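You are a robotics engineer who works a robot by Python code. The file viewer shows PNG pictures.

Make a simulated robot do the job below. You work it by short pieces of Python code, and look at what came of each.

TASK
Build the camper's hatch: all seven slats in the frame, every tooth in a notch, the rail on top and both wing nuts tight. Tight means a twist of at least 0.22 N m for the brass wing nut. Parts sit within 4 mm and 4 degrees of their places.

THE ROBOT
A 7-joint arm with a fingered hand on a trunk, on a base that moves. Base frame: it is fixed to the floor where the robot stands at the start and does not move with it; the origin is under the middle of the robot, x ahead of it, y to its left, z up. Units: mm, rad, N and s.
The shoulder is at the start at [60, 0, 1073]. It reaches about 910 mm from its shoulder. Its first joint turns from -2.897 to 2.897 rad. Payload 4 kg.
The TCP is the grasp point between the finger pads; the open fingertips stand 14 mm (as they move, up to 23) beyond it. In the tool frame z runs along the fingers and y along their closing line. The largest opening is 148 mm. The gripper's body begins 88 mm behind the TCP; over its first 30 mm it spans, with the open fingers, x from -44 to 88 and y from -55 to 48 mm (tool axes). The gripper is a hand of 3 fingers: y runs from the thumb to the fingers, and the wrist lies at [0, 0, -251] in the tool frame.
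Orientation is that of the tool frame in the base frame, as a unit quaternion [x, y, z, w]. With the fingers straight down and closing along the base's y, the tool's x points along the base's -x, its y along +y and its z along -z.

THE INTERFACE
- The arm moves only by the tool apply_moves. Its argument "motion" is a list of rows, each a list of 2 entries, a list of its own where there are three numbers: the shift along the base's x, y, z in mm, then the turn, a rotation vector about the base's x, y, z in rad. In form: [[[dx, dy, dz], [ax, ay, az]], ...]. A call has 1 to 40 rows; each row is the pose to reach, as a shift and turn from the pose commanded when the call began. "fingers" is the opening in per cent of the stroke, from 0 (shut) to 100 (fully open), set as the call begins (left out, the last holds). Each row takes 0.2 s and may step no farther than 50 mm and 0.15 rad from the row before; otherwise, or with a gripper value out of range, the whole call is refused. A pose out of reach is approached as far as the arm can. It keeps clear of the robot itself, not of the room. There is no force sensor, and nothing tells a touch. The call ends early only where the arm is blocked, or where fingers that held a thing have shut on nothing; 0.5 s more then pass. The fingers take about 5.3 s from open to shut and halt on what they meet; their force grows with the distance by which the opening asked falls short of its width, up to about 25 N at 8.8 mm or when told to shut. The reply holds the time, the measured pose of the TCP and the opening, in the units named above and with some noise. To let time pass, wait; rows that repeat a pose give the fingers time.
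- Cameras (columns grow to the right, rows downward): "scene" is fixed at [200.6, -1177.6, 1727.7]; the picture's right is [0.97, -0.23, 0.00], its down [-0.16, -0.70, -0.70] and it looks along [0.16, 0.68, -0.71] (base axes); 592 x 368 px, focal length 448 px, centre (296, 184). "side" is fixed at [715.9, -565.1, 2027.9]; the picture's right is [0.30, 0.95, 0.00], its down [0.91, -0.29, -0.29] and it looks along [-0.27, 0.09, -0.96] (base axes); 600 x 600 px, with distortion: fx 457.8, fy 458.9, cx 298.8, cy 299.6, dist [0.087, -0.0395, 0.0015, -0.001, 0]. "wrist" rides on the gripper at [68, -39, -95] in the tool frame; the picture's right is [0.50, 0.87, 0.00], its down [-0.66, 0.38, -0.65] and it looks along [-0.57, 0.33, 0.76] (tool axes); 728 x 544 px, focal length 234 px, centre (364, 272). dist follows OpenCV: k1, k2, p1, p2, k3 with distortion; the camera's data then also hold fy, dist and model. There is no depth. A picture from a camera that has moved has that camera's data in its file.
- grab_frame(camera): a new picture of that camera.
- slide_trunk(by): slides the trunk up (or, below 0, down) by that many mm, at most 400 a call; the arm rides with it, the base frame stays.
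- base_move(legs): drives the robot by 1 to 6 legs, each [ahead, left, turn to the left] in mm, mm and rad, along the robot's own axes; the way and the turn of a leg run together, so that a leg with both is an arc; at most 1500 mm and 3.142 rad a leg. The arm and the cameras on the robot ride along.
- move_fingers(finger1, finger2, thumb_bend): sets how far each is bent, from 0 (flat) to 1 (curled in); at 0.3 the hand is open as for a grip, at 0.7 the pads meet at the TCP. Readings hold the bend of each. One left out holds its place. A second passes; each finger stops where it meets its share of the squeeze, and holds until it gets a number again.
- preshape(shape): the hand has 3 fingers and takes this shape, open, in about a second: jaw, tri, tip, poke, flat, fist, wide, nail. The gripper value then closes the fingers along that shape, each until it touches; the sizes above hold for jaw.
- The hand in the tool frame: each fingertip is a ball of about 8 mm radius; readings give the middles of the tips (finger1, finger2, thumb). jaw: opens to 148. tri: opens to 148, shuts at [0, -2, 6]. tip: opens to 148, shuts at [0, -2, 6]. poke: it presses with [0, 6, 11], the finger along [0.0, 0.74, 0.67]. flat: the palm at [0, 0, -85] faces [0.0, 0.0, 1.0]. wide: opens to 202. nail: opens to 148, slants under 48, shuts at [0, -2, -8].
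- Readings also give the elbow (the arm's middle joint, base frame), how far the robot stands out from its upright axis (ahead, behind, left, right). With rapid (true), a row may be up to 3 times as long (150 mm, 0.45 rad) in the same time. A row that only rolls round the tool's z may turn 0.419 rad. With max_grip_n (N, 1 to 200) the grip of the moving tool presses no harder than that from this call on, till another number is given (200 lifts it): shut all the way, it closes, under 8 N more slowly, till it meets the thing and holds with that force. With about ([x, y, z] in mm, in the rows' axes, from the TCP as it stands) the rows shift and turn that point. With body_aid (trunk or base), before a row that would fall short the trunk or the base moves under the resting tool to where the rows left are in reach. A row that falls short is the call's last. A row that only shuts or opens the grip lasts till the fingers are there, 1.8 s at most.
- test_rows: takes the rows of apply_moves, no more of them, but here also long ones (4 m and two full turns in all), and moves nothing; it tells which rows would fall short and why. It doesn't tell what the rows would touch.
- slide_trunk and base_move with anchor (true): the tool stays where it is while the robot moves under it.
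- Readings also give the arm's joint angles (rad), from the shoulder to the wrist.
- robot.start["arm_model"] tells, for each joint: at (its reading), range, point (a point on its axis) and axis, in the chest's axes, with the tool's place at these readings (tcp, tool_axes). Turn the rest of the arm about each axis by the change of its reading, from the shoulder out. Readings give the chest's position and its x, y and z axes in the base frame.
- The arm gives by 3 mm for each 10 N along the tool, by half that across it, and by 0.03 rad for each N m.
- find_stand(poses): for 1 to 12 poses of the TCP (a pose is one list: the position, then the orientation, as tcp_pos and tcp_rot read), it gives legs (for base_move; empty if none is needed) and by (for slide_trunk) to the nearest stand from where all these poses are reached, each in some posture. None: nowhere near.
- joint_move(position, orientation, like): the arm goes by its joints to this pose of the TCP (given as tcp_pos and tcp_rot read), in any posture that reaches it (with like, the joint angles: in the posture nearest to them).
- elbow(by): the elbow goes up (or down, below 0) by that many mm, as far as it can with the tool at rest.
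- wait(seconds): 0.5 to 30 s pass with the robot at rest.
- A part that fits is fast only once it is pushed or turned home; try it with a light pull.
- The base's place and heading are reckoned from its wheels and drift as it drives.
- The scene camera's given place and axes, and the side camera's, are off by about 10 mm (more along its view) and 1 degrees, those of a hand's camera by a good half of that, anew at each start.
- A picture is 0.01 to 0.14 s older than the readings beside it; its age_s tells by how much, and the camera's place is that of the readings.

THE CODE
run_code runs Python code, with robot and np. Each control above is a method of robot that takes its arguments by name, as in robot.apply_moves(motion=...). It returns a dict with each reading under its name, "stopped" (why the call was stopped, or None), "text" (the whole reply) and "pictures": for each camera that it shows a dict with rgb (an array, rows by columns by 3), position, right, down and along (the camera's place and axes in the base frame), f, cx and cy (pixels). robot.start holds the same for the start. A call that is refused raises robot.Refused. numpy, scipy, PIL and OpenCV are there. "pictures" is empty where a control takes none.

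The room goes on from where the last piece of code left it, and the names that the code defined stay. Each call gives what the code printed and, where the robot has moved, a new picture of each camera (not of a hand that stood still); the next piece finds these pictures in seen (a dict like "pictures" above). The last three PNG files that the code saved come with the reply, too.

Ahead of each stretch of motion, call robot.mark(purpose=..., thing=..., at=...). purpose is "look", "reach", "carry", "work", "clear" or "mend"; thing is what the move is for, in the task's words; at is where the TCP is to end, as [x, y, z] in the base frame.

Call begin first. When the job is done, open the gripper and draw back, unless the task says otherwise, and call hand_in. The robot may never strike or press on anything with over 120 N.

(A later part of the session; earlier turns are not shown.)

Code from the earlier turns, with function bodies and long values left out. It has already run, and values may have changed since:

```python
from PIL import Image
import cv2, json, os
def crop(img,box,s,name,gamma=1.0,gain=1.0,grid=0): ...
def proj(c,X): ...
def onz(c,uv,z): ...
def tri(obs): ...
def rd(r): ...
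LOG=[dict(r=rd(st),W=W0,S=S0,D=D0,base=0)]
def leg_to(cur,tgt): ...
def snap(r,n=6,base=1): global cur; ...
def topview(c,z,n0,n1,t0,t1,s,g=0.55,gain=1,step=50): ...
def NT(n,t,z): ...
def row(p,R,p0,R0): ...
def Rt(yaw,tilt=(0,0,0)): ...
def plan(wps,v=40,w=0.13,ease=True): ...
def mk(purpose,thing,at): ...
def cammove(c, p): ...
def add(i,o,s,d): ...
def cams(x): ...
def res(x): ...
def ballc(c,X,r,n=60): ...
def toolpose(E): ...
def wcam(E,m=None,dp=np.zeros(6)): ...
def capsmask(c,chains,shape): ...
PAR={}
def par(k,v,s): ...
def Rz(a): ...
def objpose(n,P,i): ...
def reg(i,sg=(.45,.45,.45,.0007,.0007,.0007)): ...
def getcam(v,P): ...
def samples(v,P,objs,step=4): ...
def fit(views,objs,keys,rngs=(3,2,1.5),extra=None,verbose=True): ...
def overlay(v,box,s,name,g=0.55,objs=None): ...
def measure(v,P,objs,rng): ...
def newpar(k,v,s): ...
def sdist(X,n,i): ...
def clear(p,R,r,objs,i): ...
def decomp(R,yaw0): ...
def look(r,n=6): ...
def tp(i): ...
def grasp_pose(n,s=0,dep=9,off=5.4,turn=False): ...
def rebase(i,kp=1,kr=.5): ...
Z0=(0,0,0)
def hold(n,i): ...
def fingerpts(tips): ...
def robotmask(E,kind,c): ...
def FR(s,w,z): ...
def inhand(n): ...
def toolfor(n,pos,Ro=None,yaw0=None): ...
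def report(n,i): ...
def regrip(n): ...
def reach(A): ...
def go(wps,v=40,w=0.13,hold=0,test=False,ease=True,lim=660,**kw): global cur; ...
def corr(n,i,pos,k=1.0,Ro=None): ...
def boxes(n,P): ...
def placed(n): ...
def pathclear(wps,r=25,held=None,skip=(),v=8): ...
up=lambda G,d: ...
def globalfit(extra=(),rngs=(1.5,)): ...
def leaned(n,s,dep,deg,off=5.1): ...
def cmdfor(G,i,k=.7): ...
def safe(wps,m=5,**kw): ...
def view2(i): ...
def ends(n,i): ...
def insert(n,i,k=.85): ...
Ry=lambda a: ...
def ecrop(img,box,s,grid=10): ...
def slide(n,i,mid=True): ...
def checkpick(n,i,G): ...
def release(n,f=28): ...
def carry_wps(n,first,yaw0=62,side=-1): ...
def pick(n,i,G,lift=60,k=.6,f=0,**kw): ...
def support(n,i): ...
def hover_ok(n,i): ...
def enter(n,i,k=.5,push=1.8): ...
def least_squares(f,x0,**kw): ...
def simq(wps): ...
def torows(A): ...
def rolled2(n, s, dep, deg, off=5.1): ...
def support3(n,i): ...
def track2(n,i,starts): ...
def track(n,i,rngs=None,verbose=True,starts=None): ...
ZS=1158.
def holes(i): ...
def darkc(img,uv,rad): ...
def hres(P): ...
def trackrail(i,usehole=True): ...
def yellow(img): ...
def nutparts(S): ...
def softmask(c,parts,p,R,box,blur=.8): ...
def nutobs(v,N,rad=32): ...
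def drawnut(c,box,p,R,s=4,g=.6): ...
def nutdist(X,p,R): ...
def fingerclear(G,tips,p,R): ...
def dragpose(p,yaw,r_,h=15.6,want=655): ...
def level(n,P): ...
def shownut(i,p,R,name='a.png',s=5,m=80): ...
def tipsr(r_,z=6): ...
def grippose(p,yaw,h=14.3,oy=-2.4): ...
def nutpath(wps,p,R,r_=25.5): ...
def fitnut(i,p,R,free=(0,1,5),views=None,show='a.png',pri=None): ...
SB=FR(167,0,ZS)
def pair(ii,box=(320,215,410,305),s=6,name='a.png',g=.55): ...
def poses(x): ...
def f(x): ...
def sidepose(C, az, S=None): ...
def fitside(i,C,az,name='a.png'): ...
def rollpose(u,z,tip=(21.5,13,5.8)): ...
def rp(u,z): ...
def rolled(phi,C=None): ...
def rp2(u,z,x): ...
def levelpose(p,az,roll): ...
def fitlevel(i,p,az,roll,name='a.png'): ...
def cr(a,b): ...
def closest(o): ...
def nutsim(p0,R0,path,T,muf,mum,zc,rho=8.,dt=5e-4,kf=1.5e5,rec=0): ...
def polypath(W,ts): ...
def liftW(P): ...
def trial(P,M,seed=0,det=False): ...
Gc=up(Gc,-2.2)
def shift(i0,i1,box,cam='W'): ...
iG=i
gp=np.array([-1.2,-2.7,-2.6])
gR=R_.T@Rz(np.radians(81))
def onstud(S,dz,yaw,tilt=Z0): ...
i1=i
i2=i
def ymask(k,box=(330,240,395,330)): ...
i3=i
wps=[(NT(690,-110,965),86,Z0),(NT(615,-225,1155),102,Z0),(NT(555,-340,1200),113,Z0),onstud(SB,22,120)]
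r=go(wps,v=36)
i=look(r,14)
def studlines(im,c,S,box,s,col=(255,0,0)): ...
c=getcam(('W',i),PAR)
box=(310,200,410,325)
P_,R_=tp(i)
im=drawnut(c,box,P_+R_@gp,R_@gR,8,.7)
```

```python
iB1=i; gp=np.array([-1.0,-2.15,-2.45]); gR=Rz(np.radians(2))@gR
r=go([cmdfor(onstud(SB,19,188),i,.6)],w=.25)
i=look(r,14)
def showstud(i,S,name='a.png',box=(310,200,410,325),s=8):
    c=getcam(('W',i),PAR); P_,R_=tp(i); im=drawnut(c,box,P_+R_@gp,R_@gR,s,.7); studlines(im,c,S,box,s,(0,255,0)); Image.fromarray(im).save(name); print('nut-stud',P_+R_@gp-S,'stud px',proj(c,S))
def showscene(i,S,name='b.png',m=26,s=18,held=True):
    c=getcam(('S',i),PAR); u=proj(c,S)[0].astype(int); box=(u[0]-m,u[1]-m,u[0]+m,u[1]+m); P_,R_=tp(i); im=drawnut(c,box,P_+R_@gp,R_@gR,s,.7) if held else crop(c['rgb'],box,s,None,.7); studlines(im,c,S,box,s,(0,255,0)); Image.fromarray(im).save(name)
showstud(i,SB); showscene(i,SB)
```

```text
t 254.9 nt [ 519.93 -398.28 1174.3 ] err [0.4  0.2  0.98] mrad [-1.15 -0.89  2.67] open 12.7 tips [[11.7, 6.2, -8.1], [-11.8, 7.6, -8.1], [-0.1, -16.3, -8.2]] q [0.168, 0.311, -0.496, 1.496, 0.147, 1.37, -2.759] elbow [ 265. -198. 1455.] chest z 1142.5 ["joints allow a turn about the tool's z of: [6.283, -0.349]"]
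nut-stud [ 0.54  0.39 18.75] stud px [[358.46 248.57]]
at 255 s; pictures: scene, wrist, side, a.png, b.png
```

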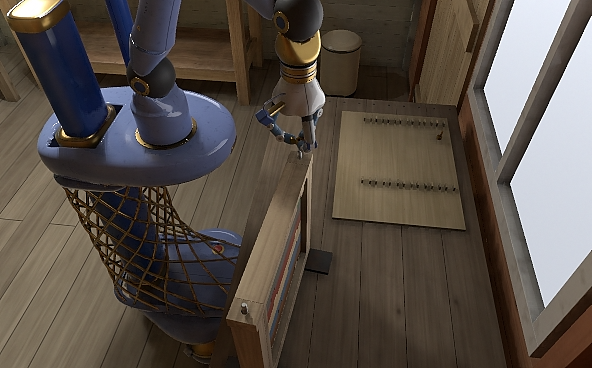

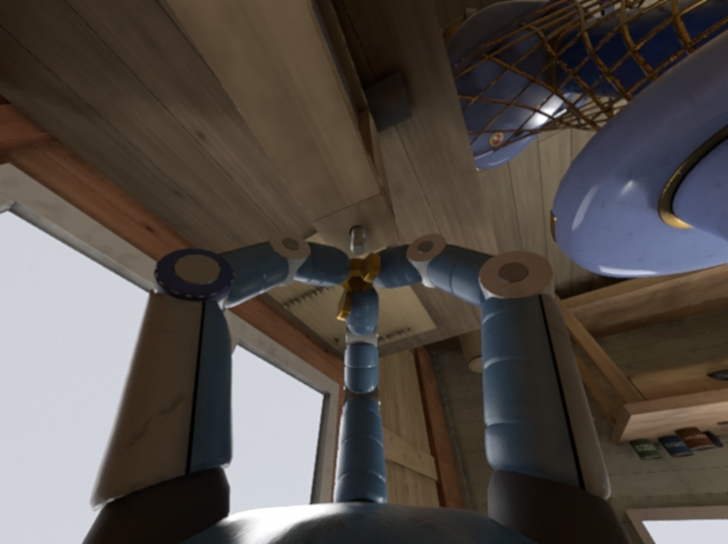

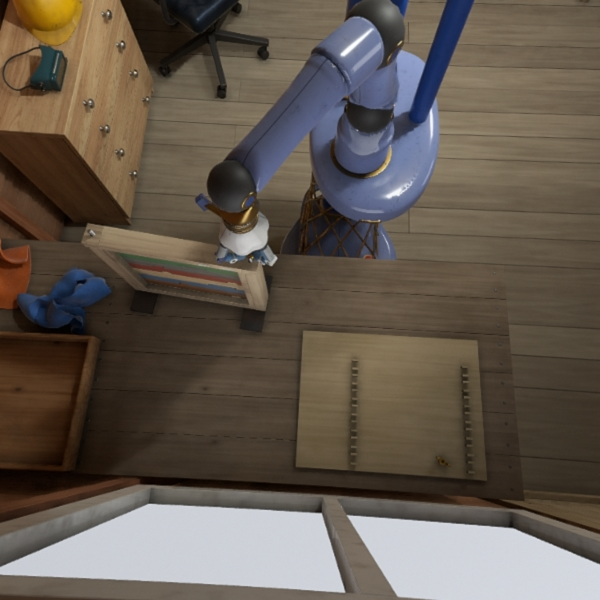

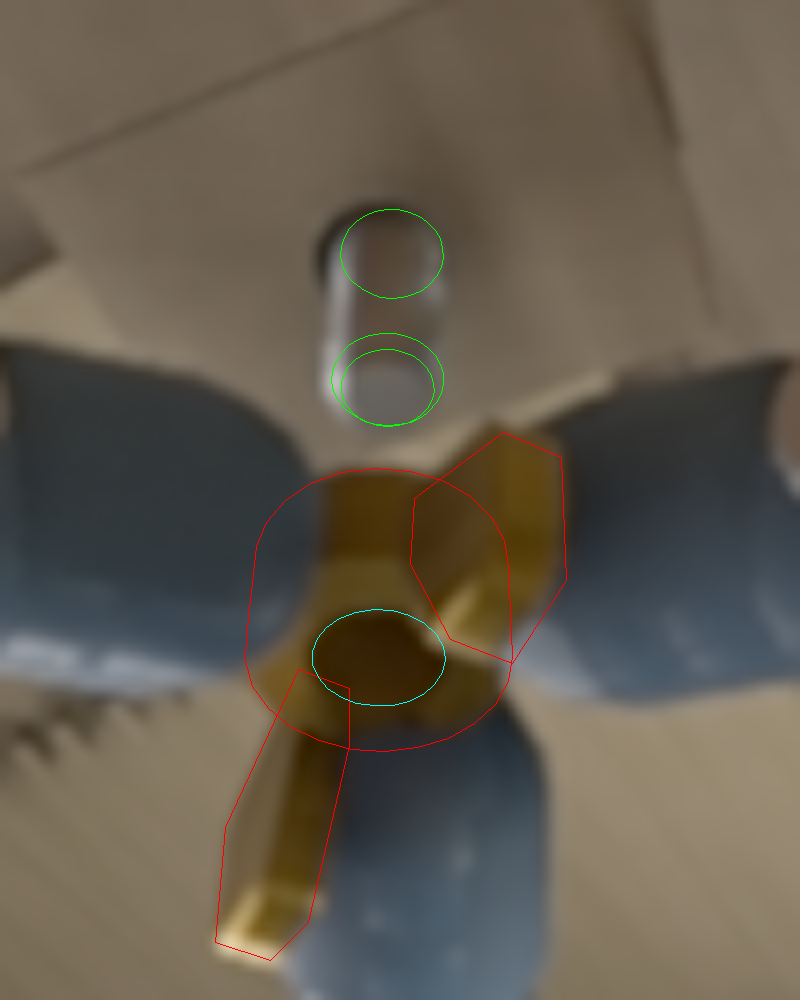

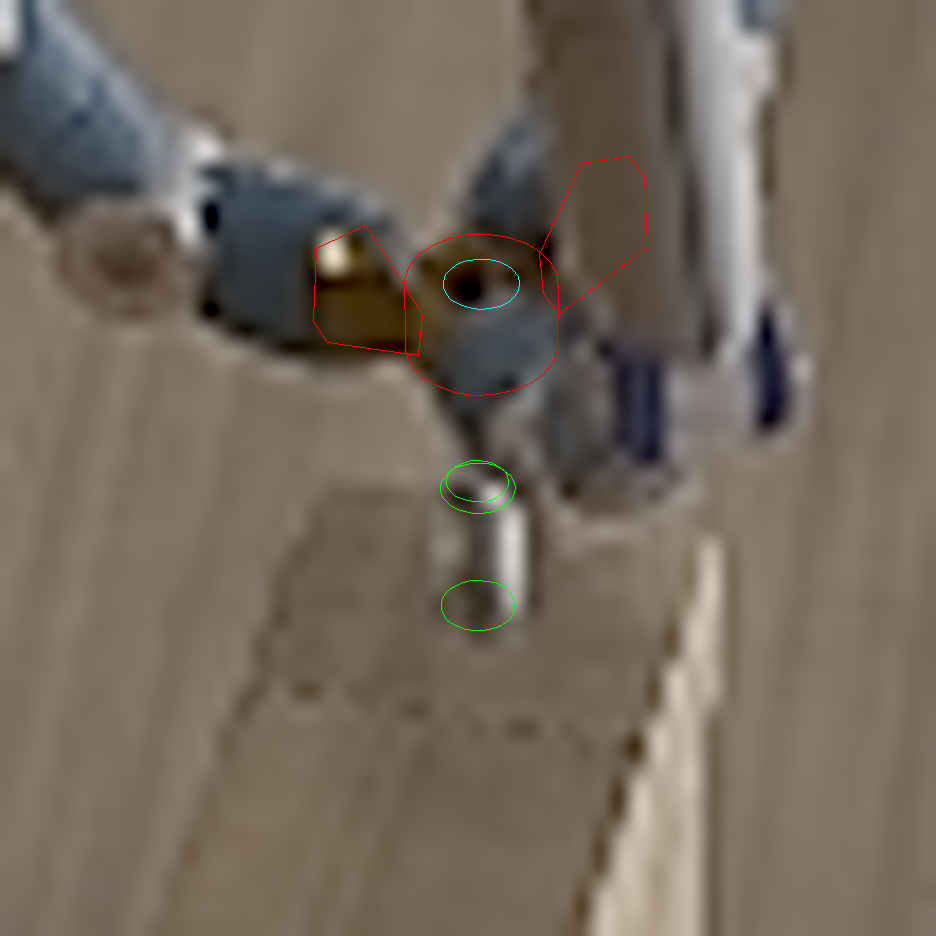

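```python
iB2=i; c=getcam(('W',i),PAR); S2=onz(c,(357.9,249.1),ZS); S1=onz(getcam(('W',iB1),PAR),(357.9,246.9),ZS); print(S1-SB,S2-SB,tri([(c,(357.9,249.1)),(getcam(('W',iB1),PAR),(357.9,246.9))])[0]-SB)
SBm=.7*S2+.3*SB
r=go([cmdfor(onstud(SBm,3,188),i,1),cmdfor(onstud(SBm,-1.3,188),i,1)],v=4)
i=look(r,14); showstud(i,SBm); showscene(i,SBm); pair([iB2,i],(335,235,390,325),8,'c.png')
```

```text
[0.33 0.01 0.  ] [ 0.49 -0.02  0.  ] [ 0.43 -0.02 -0.04]
t 256.8 nt [ 520.3  -399.53 1153.9 ] err [ 0.49 -0.71  0.62] mrad [-5.78 -0.23  6.18] open 13.0 tips [[10.8, 6.2, -9.1], [-12.1, 6.9, -8.9], [-0.1, -16.3, -8.2]] q [0.171, 0.323, -0.49, 1.539, 0.152, 1.316, -2.763] elbow [ 267. -195. 1452.] chest z 1142.6 ["joints allow a turn about the tool's z of: [6.283, -0.349]"]
nut-stud [ 0.63 -1.27 -1.15] stud px [[360.43 273.02]]
at 257 s; pictures: scene, wrist, side, a.png, b.png, c.png
```

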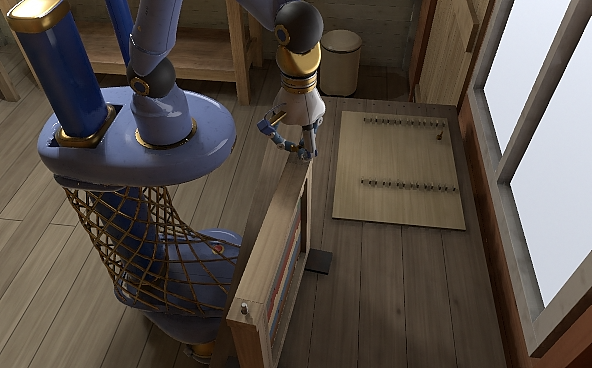

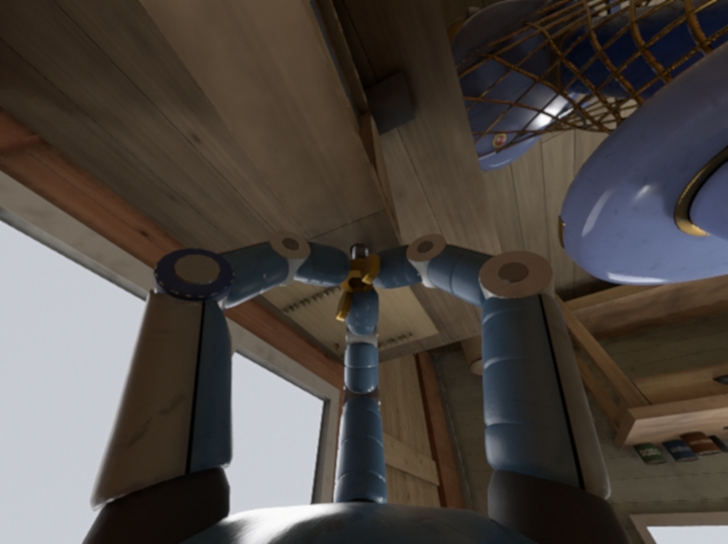

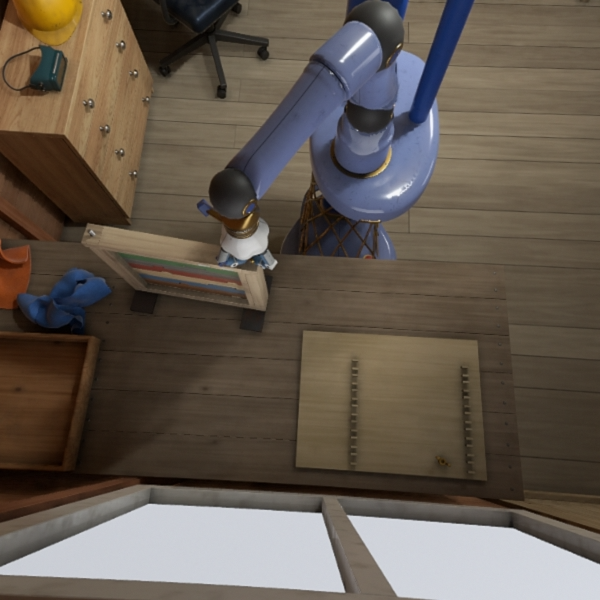

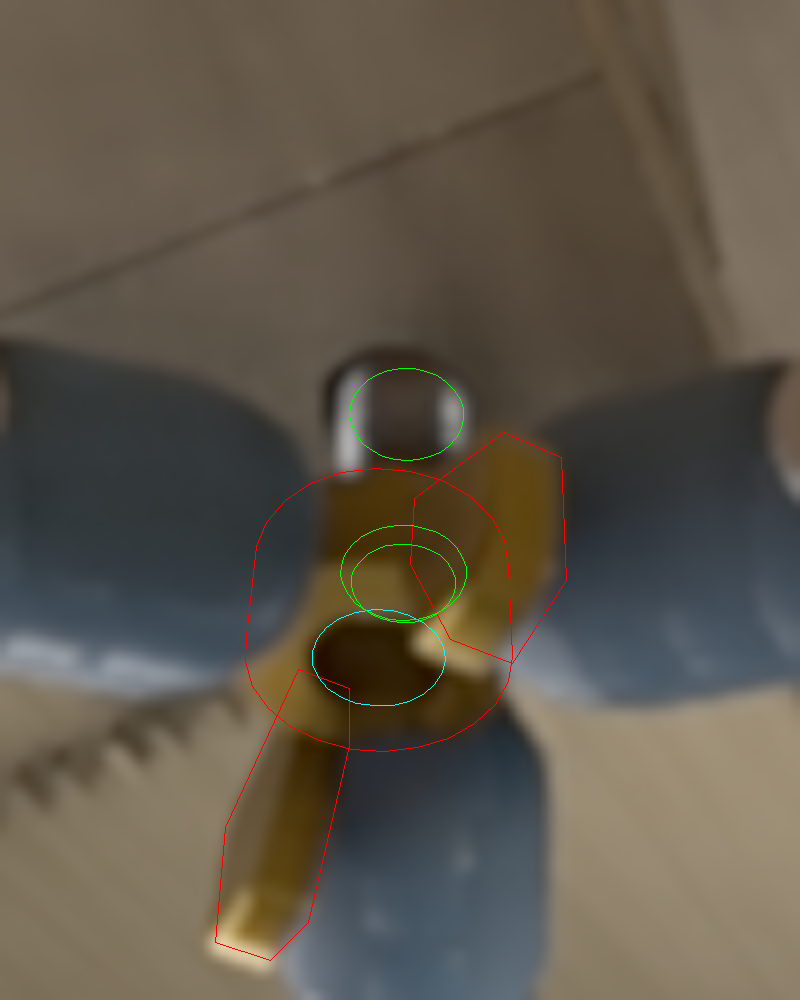

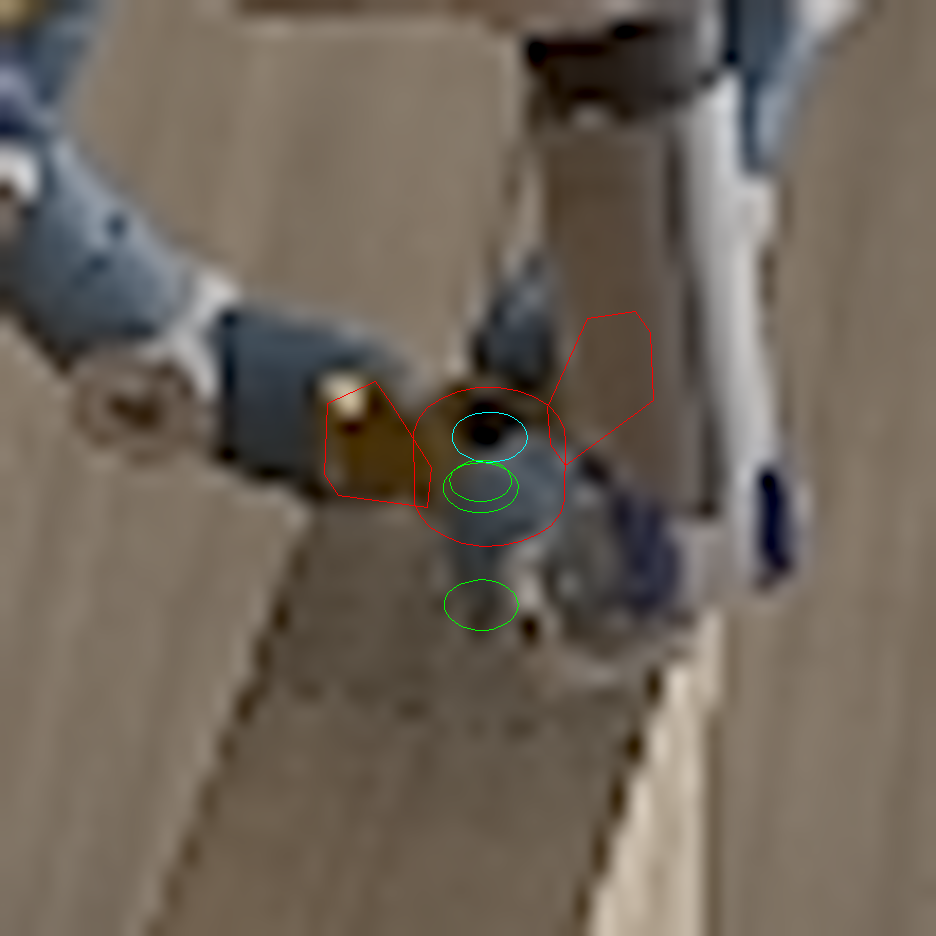

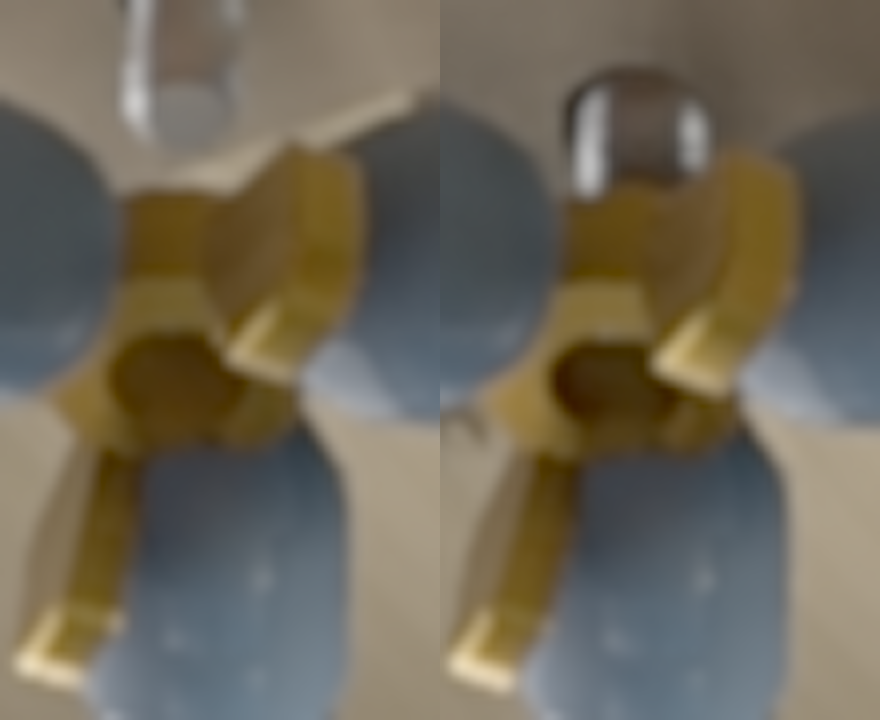

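```python
iB3=i
def arc(S,y0,y1,z0,z1,bias=Z0,n=None):
    n=n or int(np.ceil(abs(y1-y0)/25)); return [(onstud(S,z0+(z1-z0)*k/n,y0+(y1-y0)*k/n)[0]+bias,y0+(y1-y0)*k/n,Z0) for k in range(1,n+1)]
bias=.6*(LOG[i]['cm']['p']-tp(i)[0])+.4*(LOG[iB2]['cm']['p']-tp(iB2)[0]); print(bias)
mk('work','wing nut',SBm+[0,0,-5])
r=go(arc(SBm,188,68,-1.5,-2.5,bias),w=.2)
i=look(r,14); showstud(i,SBm); showscene(i,SBm); pair([iB2,iB3,i],(335,235,390,325),8,'c.png')
```

```text
[-0.03 -0.07 -1.06]
t 259.6 nt [ 523.37 -400.29 1152.4 ] err [-0.19 -1.41  0.41] mrad [ 1.08  5.55 -3.05] open 13.1 tips [[10.7, 5.5, -8.4], [-12.1, 6.9, -8.9], [-0.1, -16.3, -8.2]] q [-0.094, 0.415, -0.873, 1.531, 0.318, 1.347, -0.796] elbow [ 293. -171. 1440.] chest z 1143.2 ["joints allow a turn about the tool's z of: [4.363, -2.443]"]
nut-stud [-0.12 -1.13 -3.04] stud px [[358.09 273.44]]
at 260 s; pictures: scene, wrist, side, a.png, b.png, c.png
```

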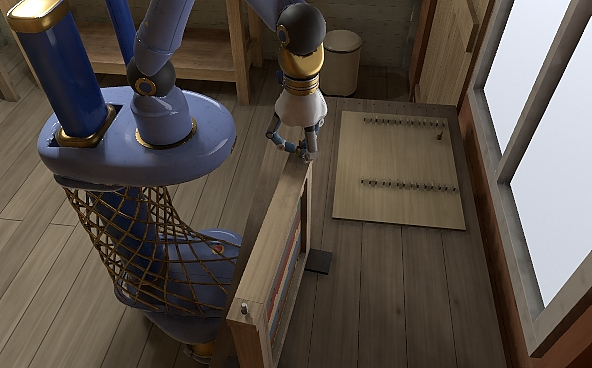

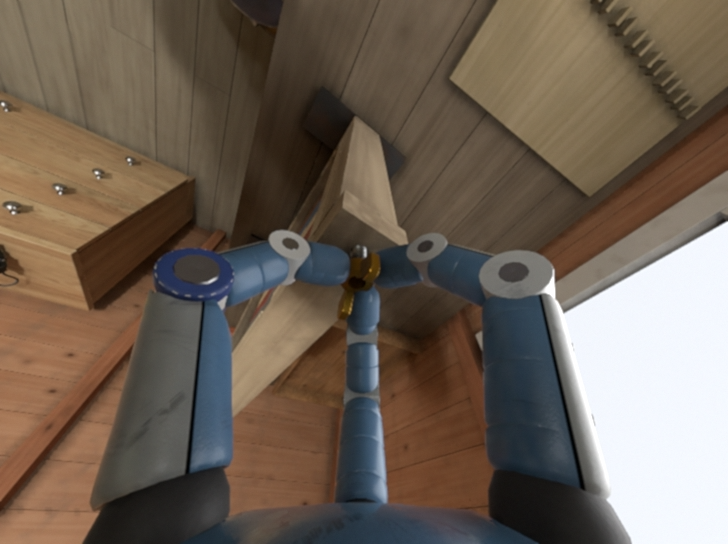

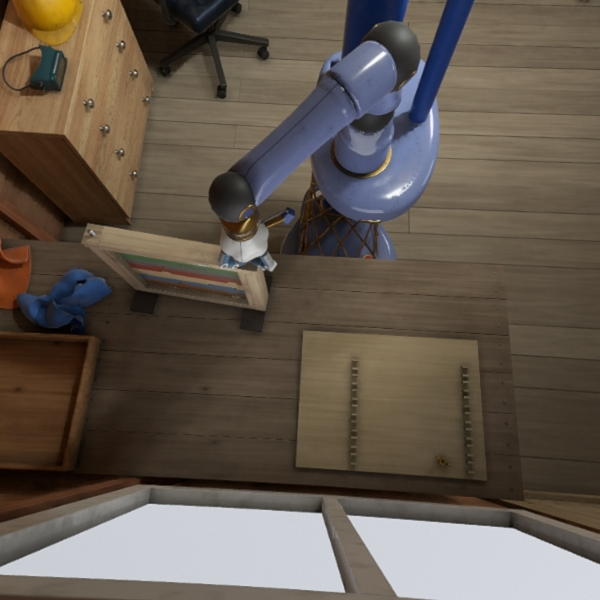

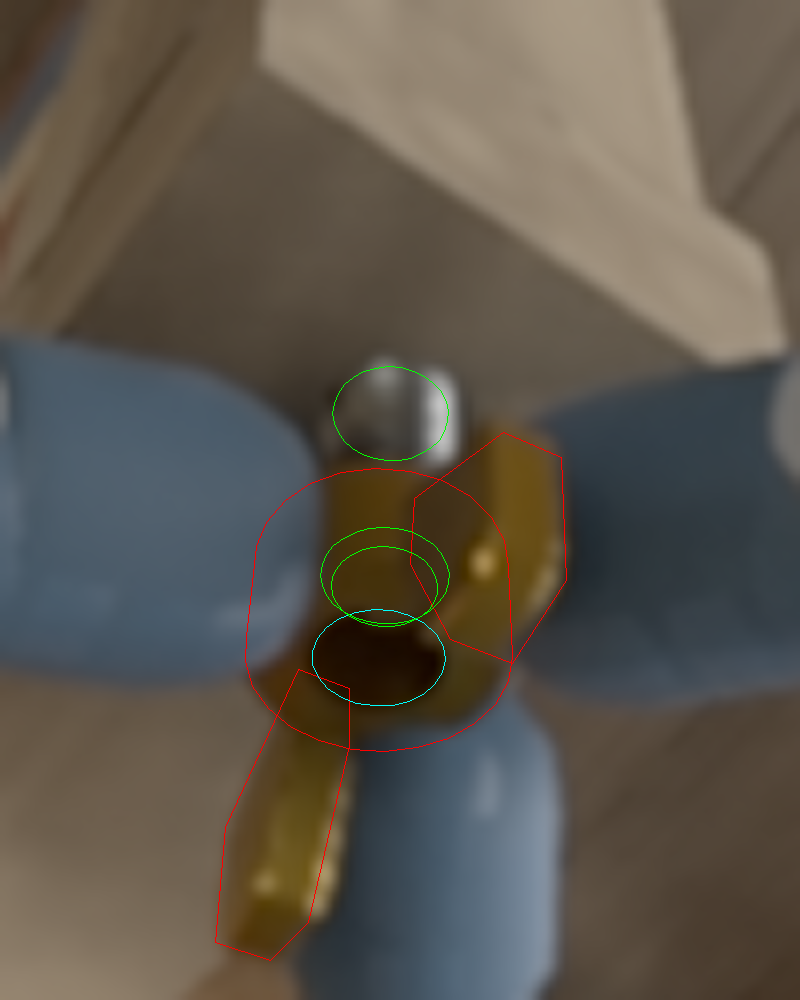

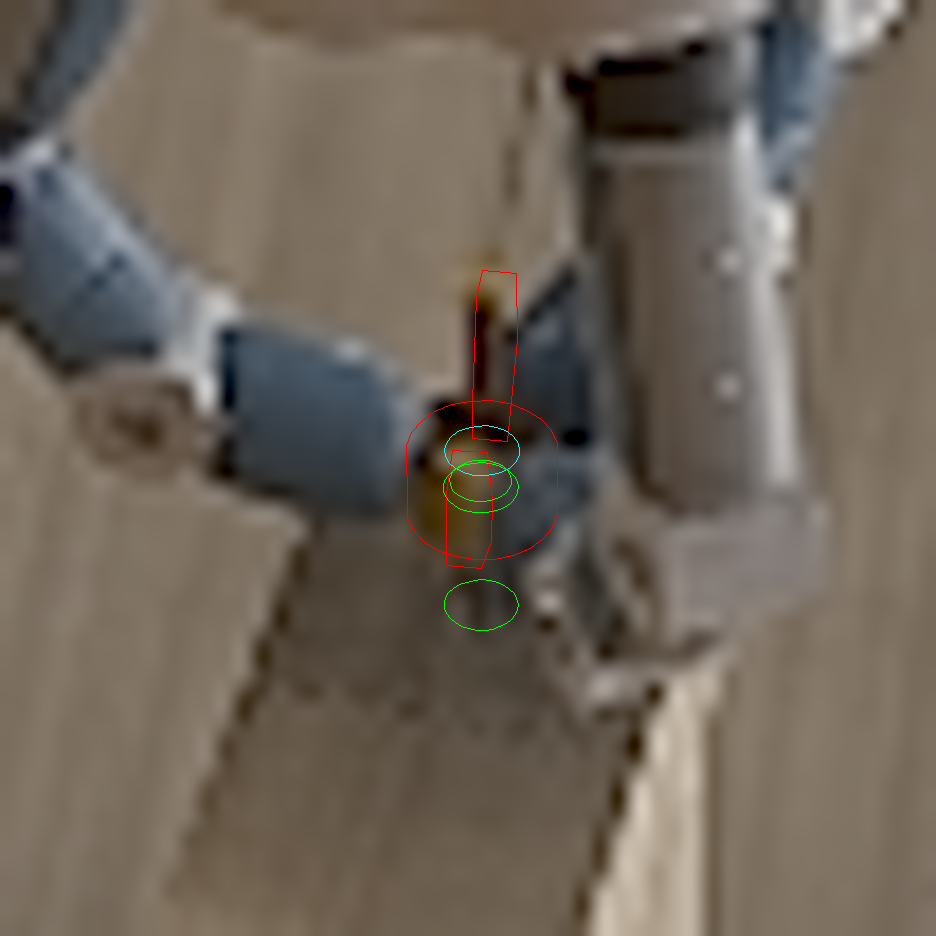

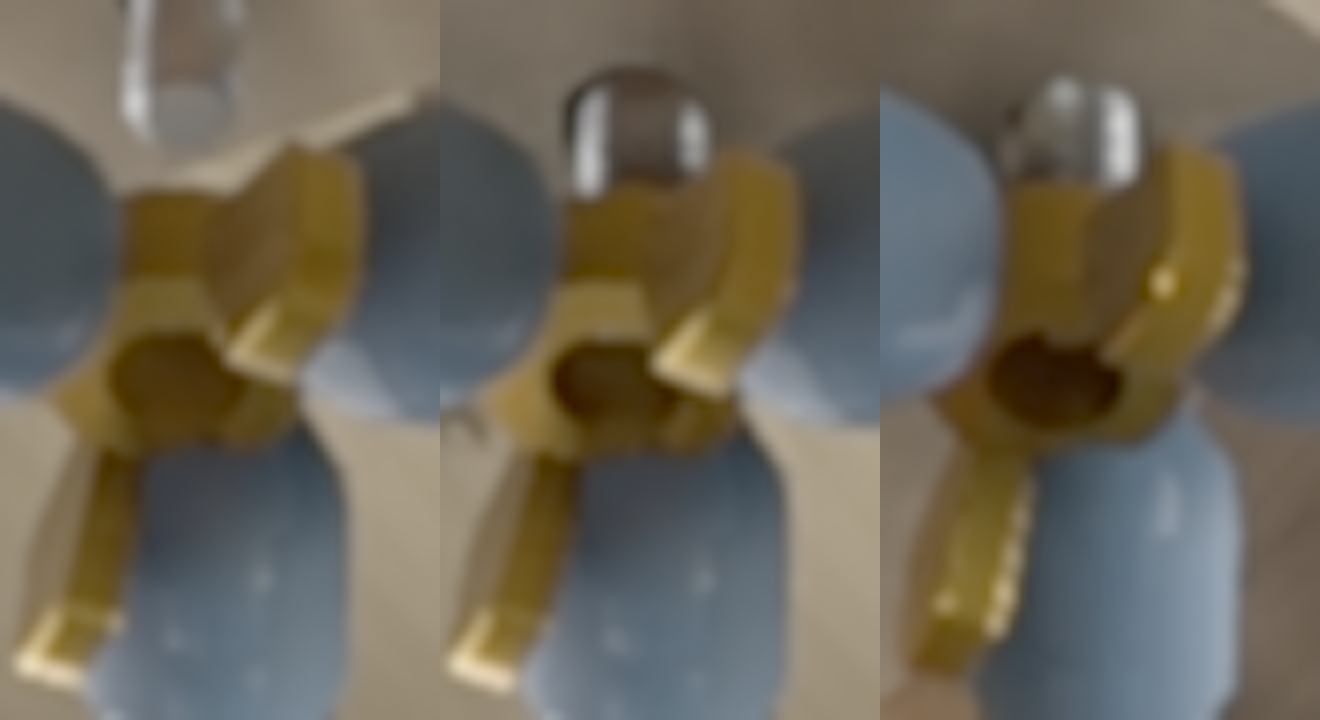

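```python
iB4=i; bias=np.array([0,.6,-.9])
r=go(arc(SBm,68,-52,-3,-5.3,bias),w=.2)
i=look(r,14); showstud(i,SBm); showscene(i,SBm); pair([iB3,iB4,i],(335,235,390,325),8,'c.png')
```

```text
t 262.5 nt [ 520.33 -401.87 1150.  ] err [-0.18 -0.25  0.65] mrad [ 4.52 -4.43  0.85] open 13.2 tips [[10.2, 6.0, -9.5], [-12.1, 6.2, -7.4], [-0.1, -16.3, -8.2]] q [-0.314, 0.648, -1.353, 1.546, 0.639, 1.463, 1.037] elbow [ 348. -128. 1406.] chest z 1144.4 ["joints allow a turn about the tool's z of: [2.269, -4.363]"]
nut-stud [-0.95  0.57 -5.8 ] stud px [[357.75 277.18]]
at 262 s; pictures: scene, wrist, side, a.png, b.png, c.png
```

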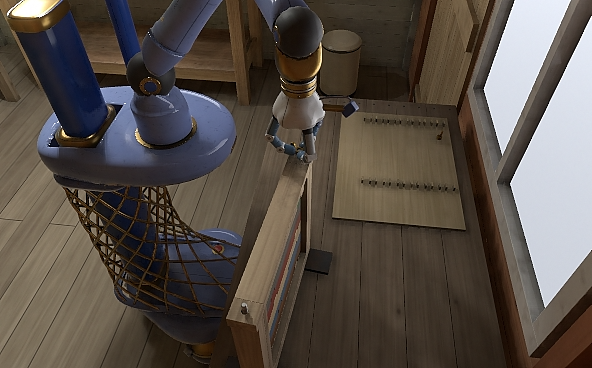

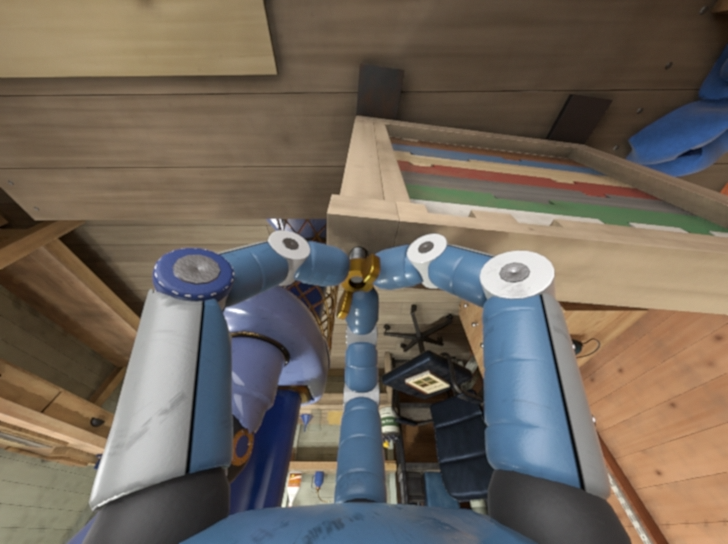

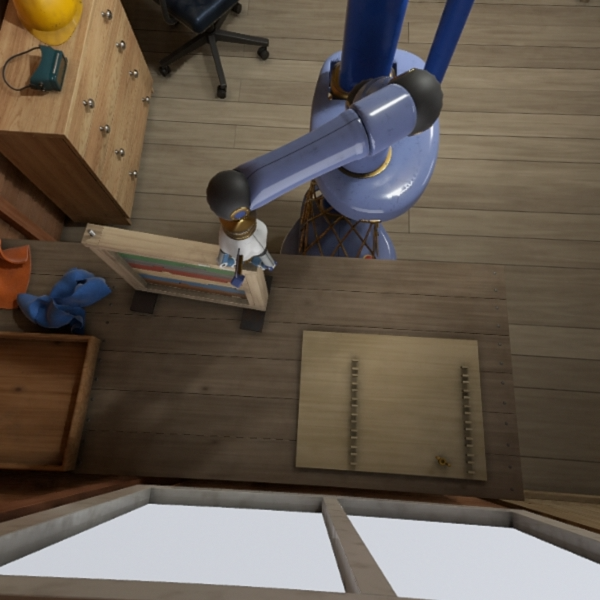

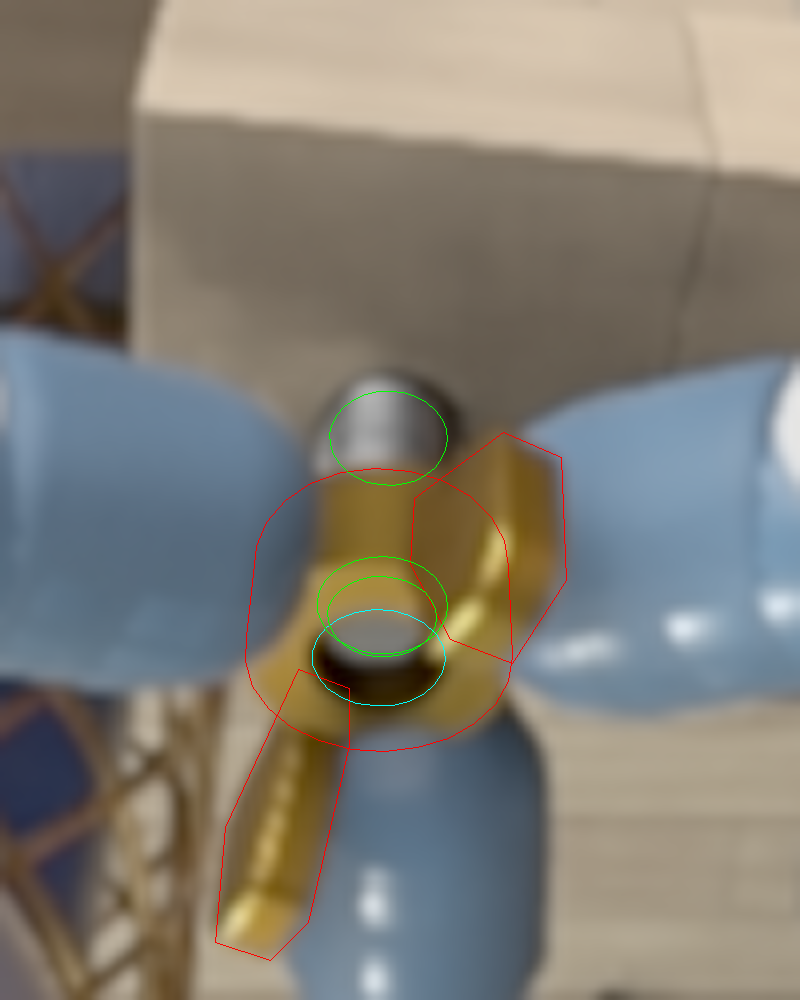

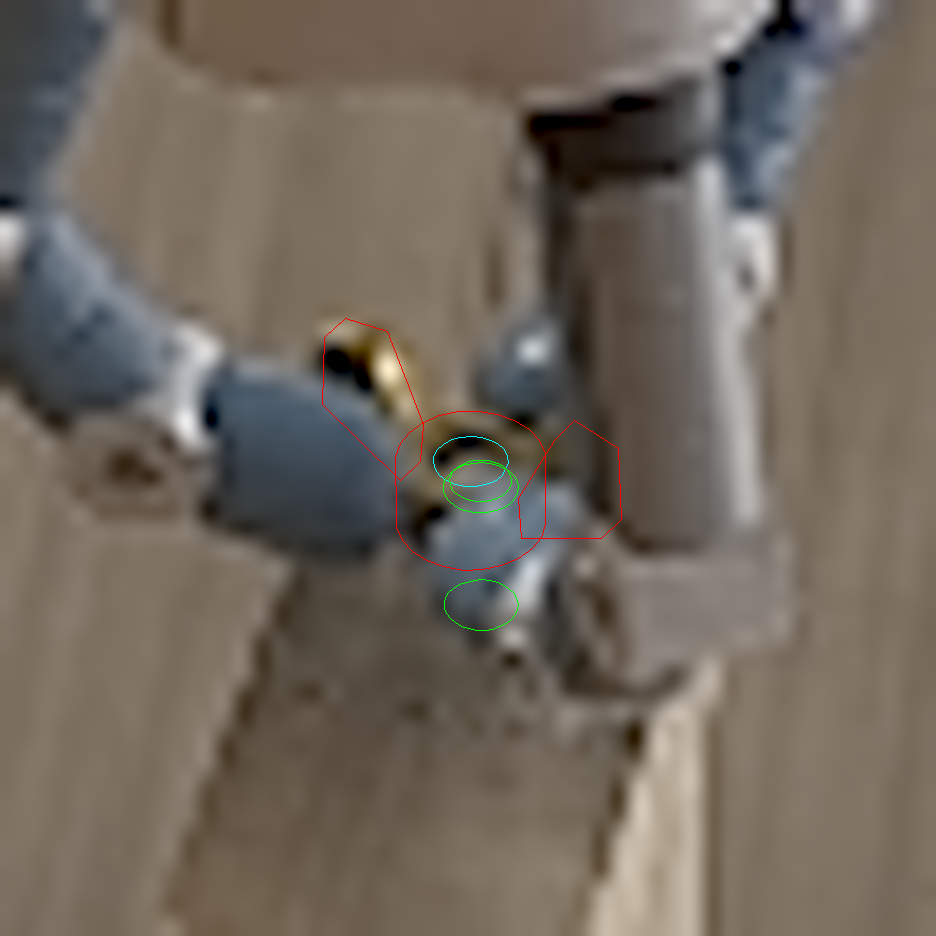

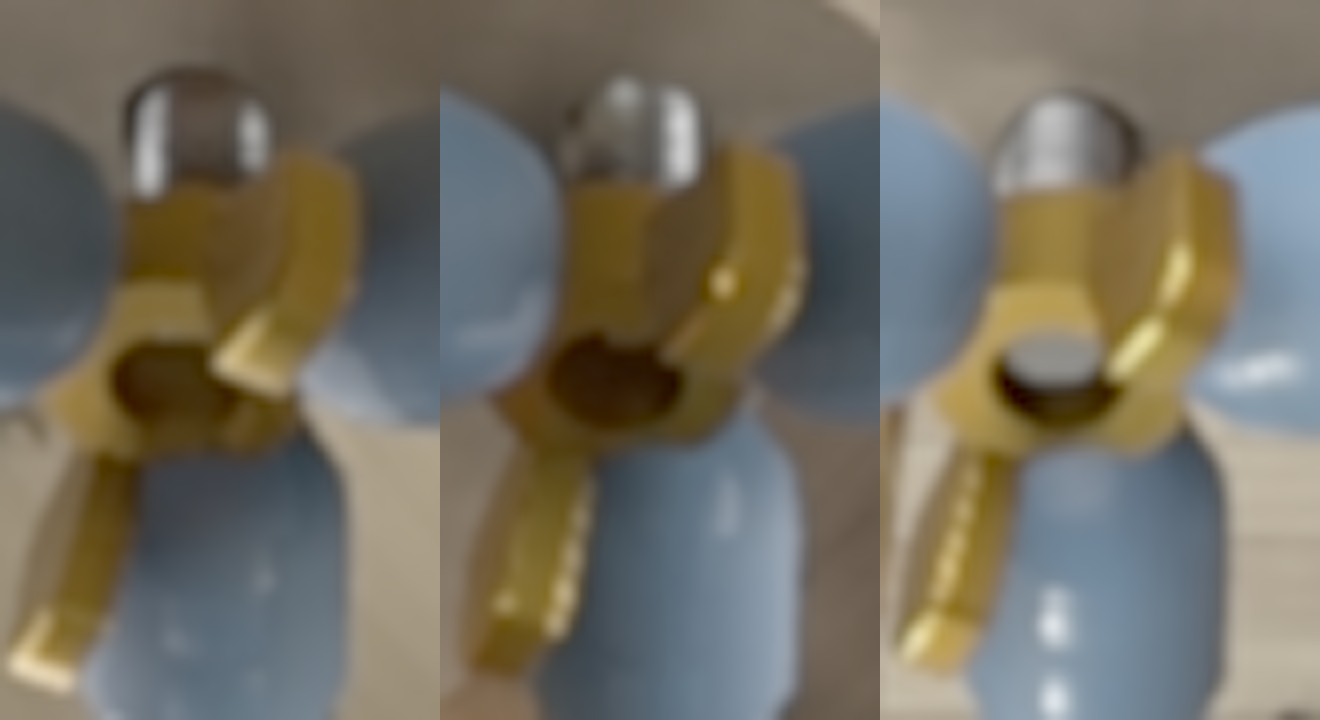

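```python
iB5=i; bias=np.array([0.3,.3,-.8])
r=go(arc(SBm,-52,-57,-5.3,-8.6,bias),v=2)
i=look(r,14); showstud(i,SBm); pair([iB4,iB5,i],(335,235,390,325),8,'c.png')
```

```text
t 263.5 nt [ 520.76 -399.36 1145.9 ] err [ 1.    2.15 -0.25] mrad [ 5.27 -2.86  0.45] open 13.2 tips [[10.2, 6.0, -9.5], [-12.1, 6.2, -7.4], [-0.1, -16.3, -8.2]] q [-0.321, 0.663, -1.367, 1.557, 0.654, 1.463, 1.112] elbow [ 351. -126. 1406.] chest z 1144.4 ["joints allow a turn about the tool's z of: [2.269, -4.538]"]
nut-stud [-0.48  1.46 -9.12] stud px [[359.48 281.95]]
at 264 s; pictures: scene, wrist, side, a.png, c.png
```

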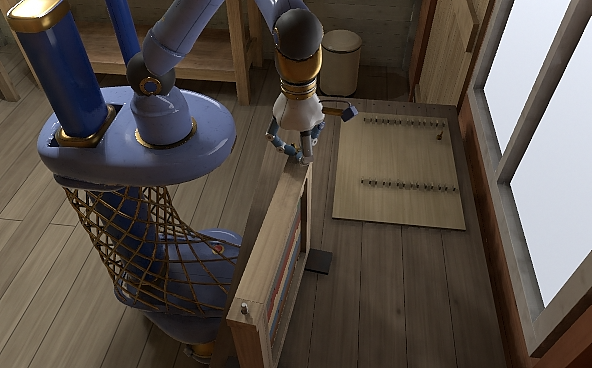

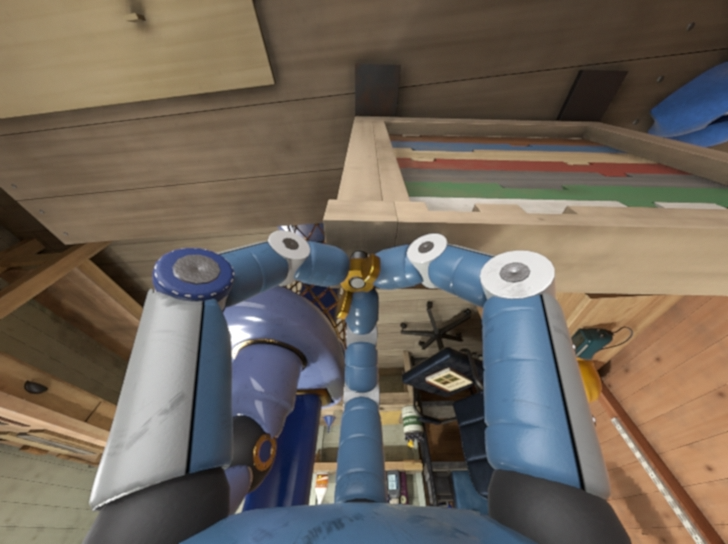

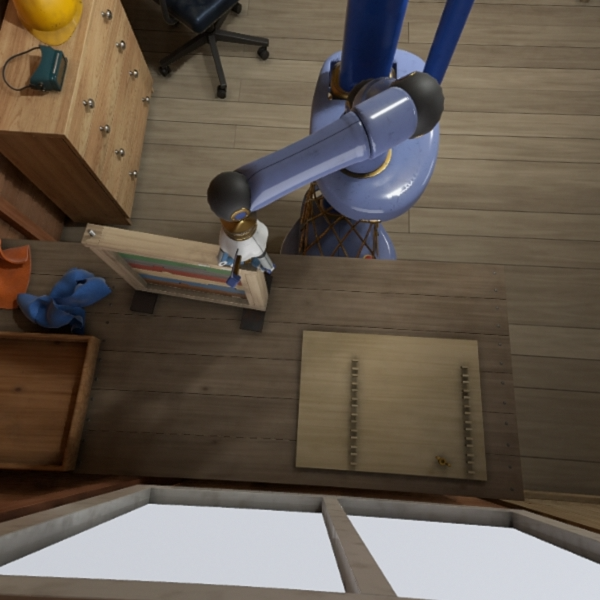

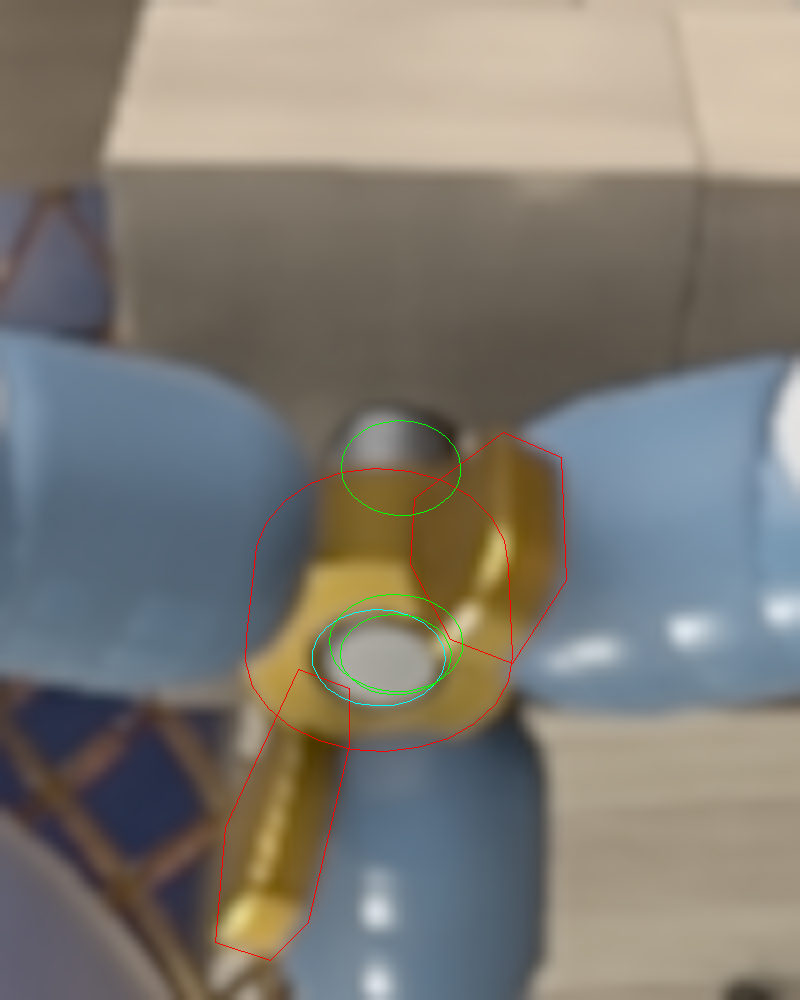

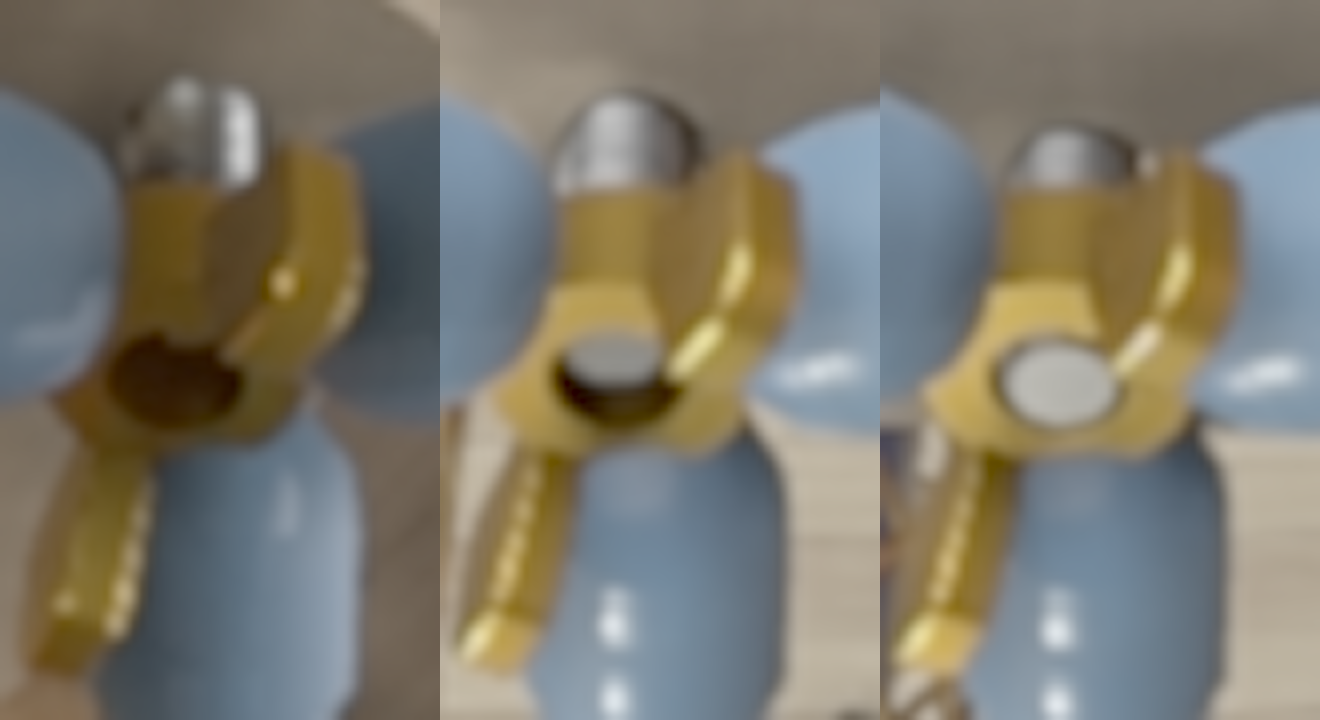

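```python
iB6=i; bias=np.array([0.4,-.2,-.5])
r=go(arc(SBm,-57,-60,-9,-14.5,bias),v=2)
i=look(r,14); showstud(i,SBm); pair([iB5,iB6,i],(335,235,390,325),8,'c.png')
```

```text
t 264.8 nt [ 519.76 -402.63 1142.8 ] err [-1.09 -0.12  2.25] mrad [-1.   -1.73  1.71] open 13.1 tips [[10.7, 5.2, -8.1], [-10.7, 6.0, -9.1], [-0.1, -16.3, -8.2]] q [-0.328, 0.674, -1.375, 1.569, 0.665, 1.449, 1.154] elbow [ 352. -122. 1402.] chest z 1143.3 ["joints allow a turn about the tool's z of: [2.094, -4.538]"]
nut-stud [ -0.65   0.43 -13.05] stud px [[357.27 288.2 ]]
at 265 s; pictures: scene, wrist, side, a.png, c.png
```

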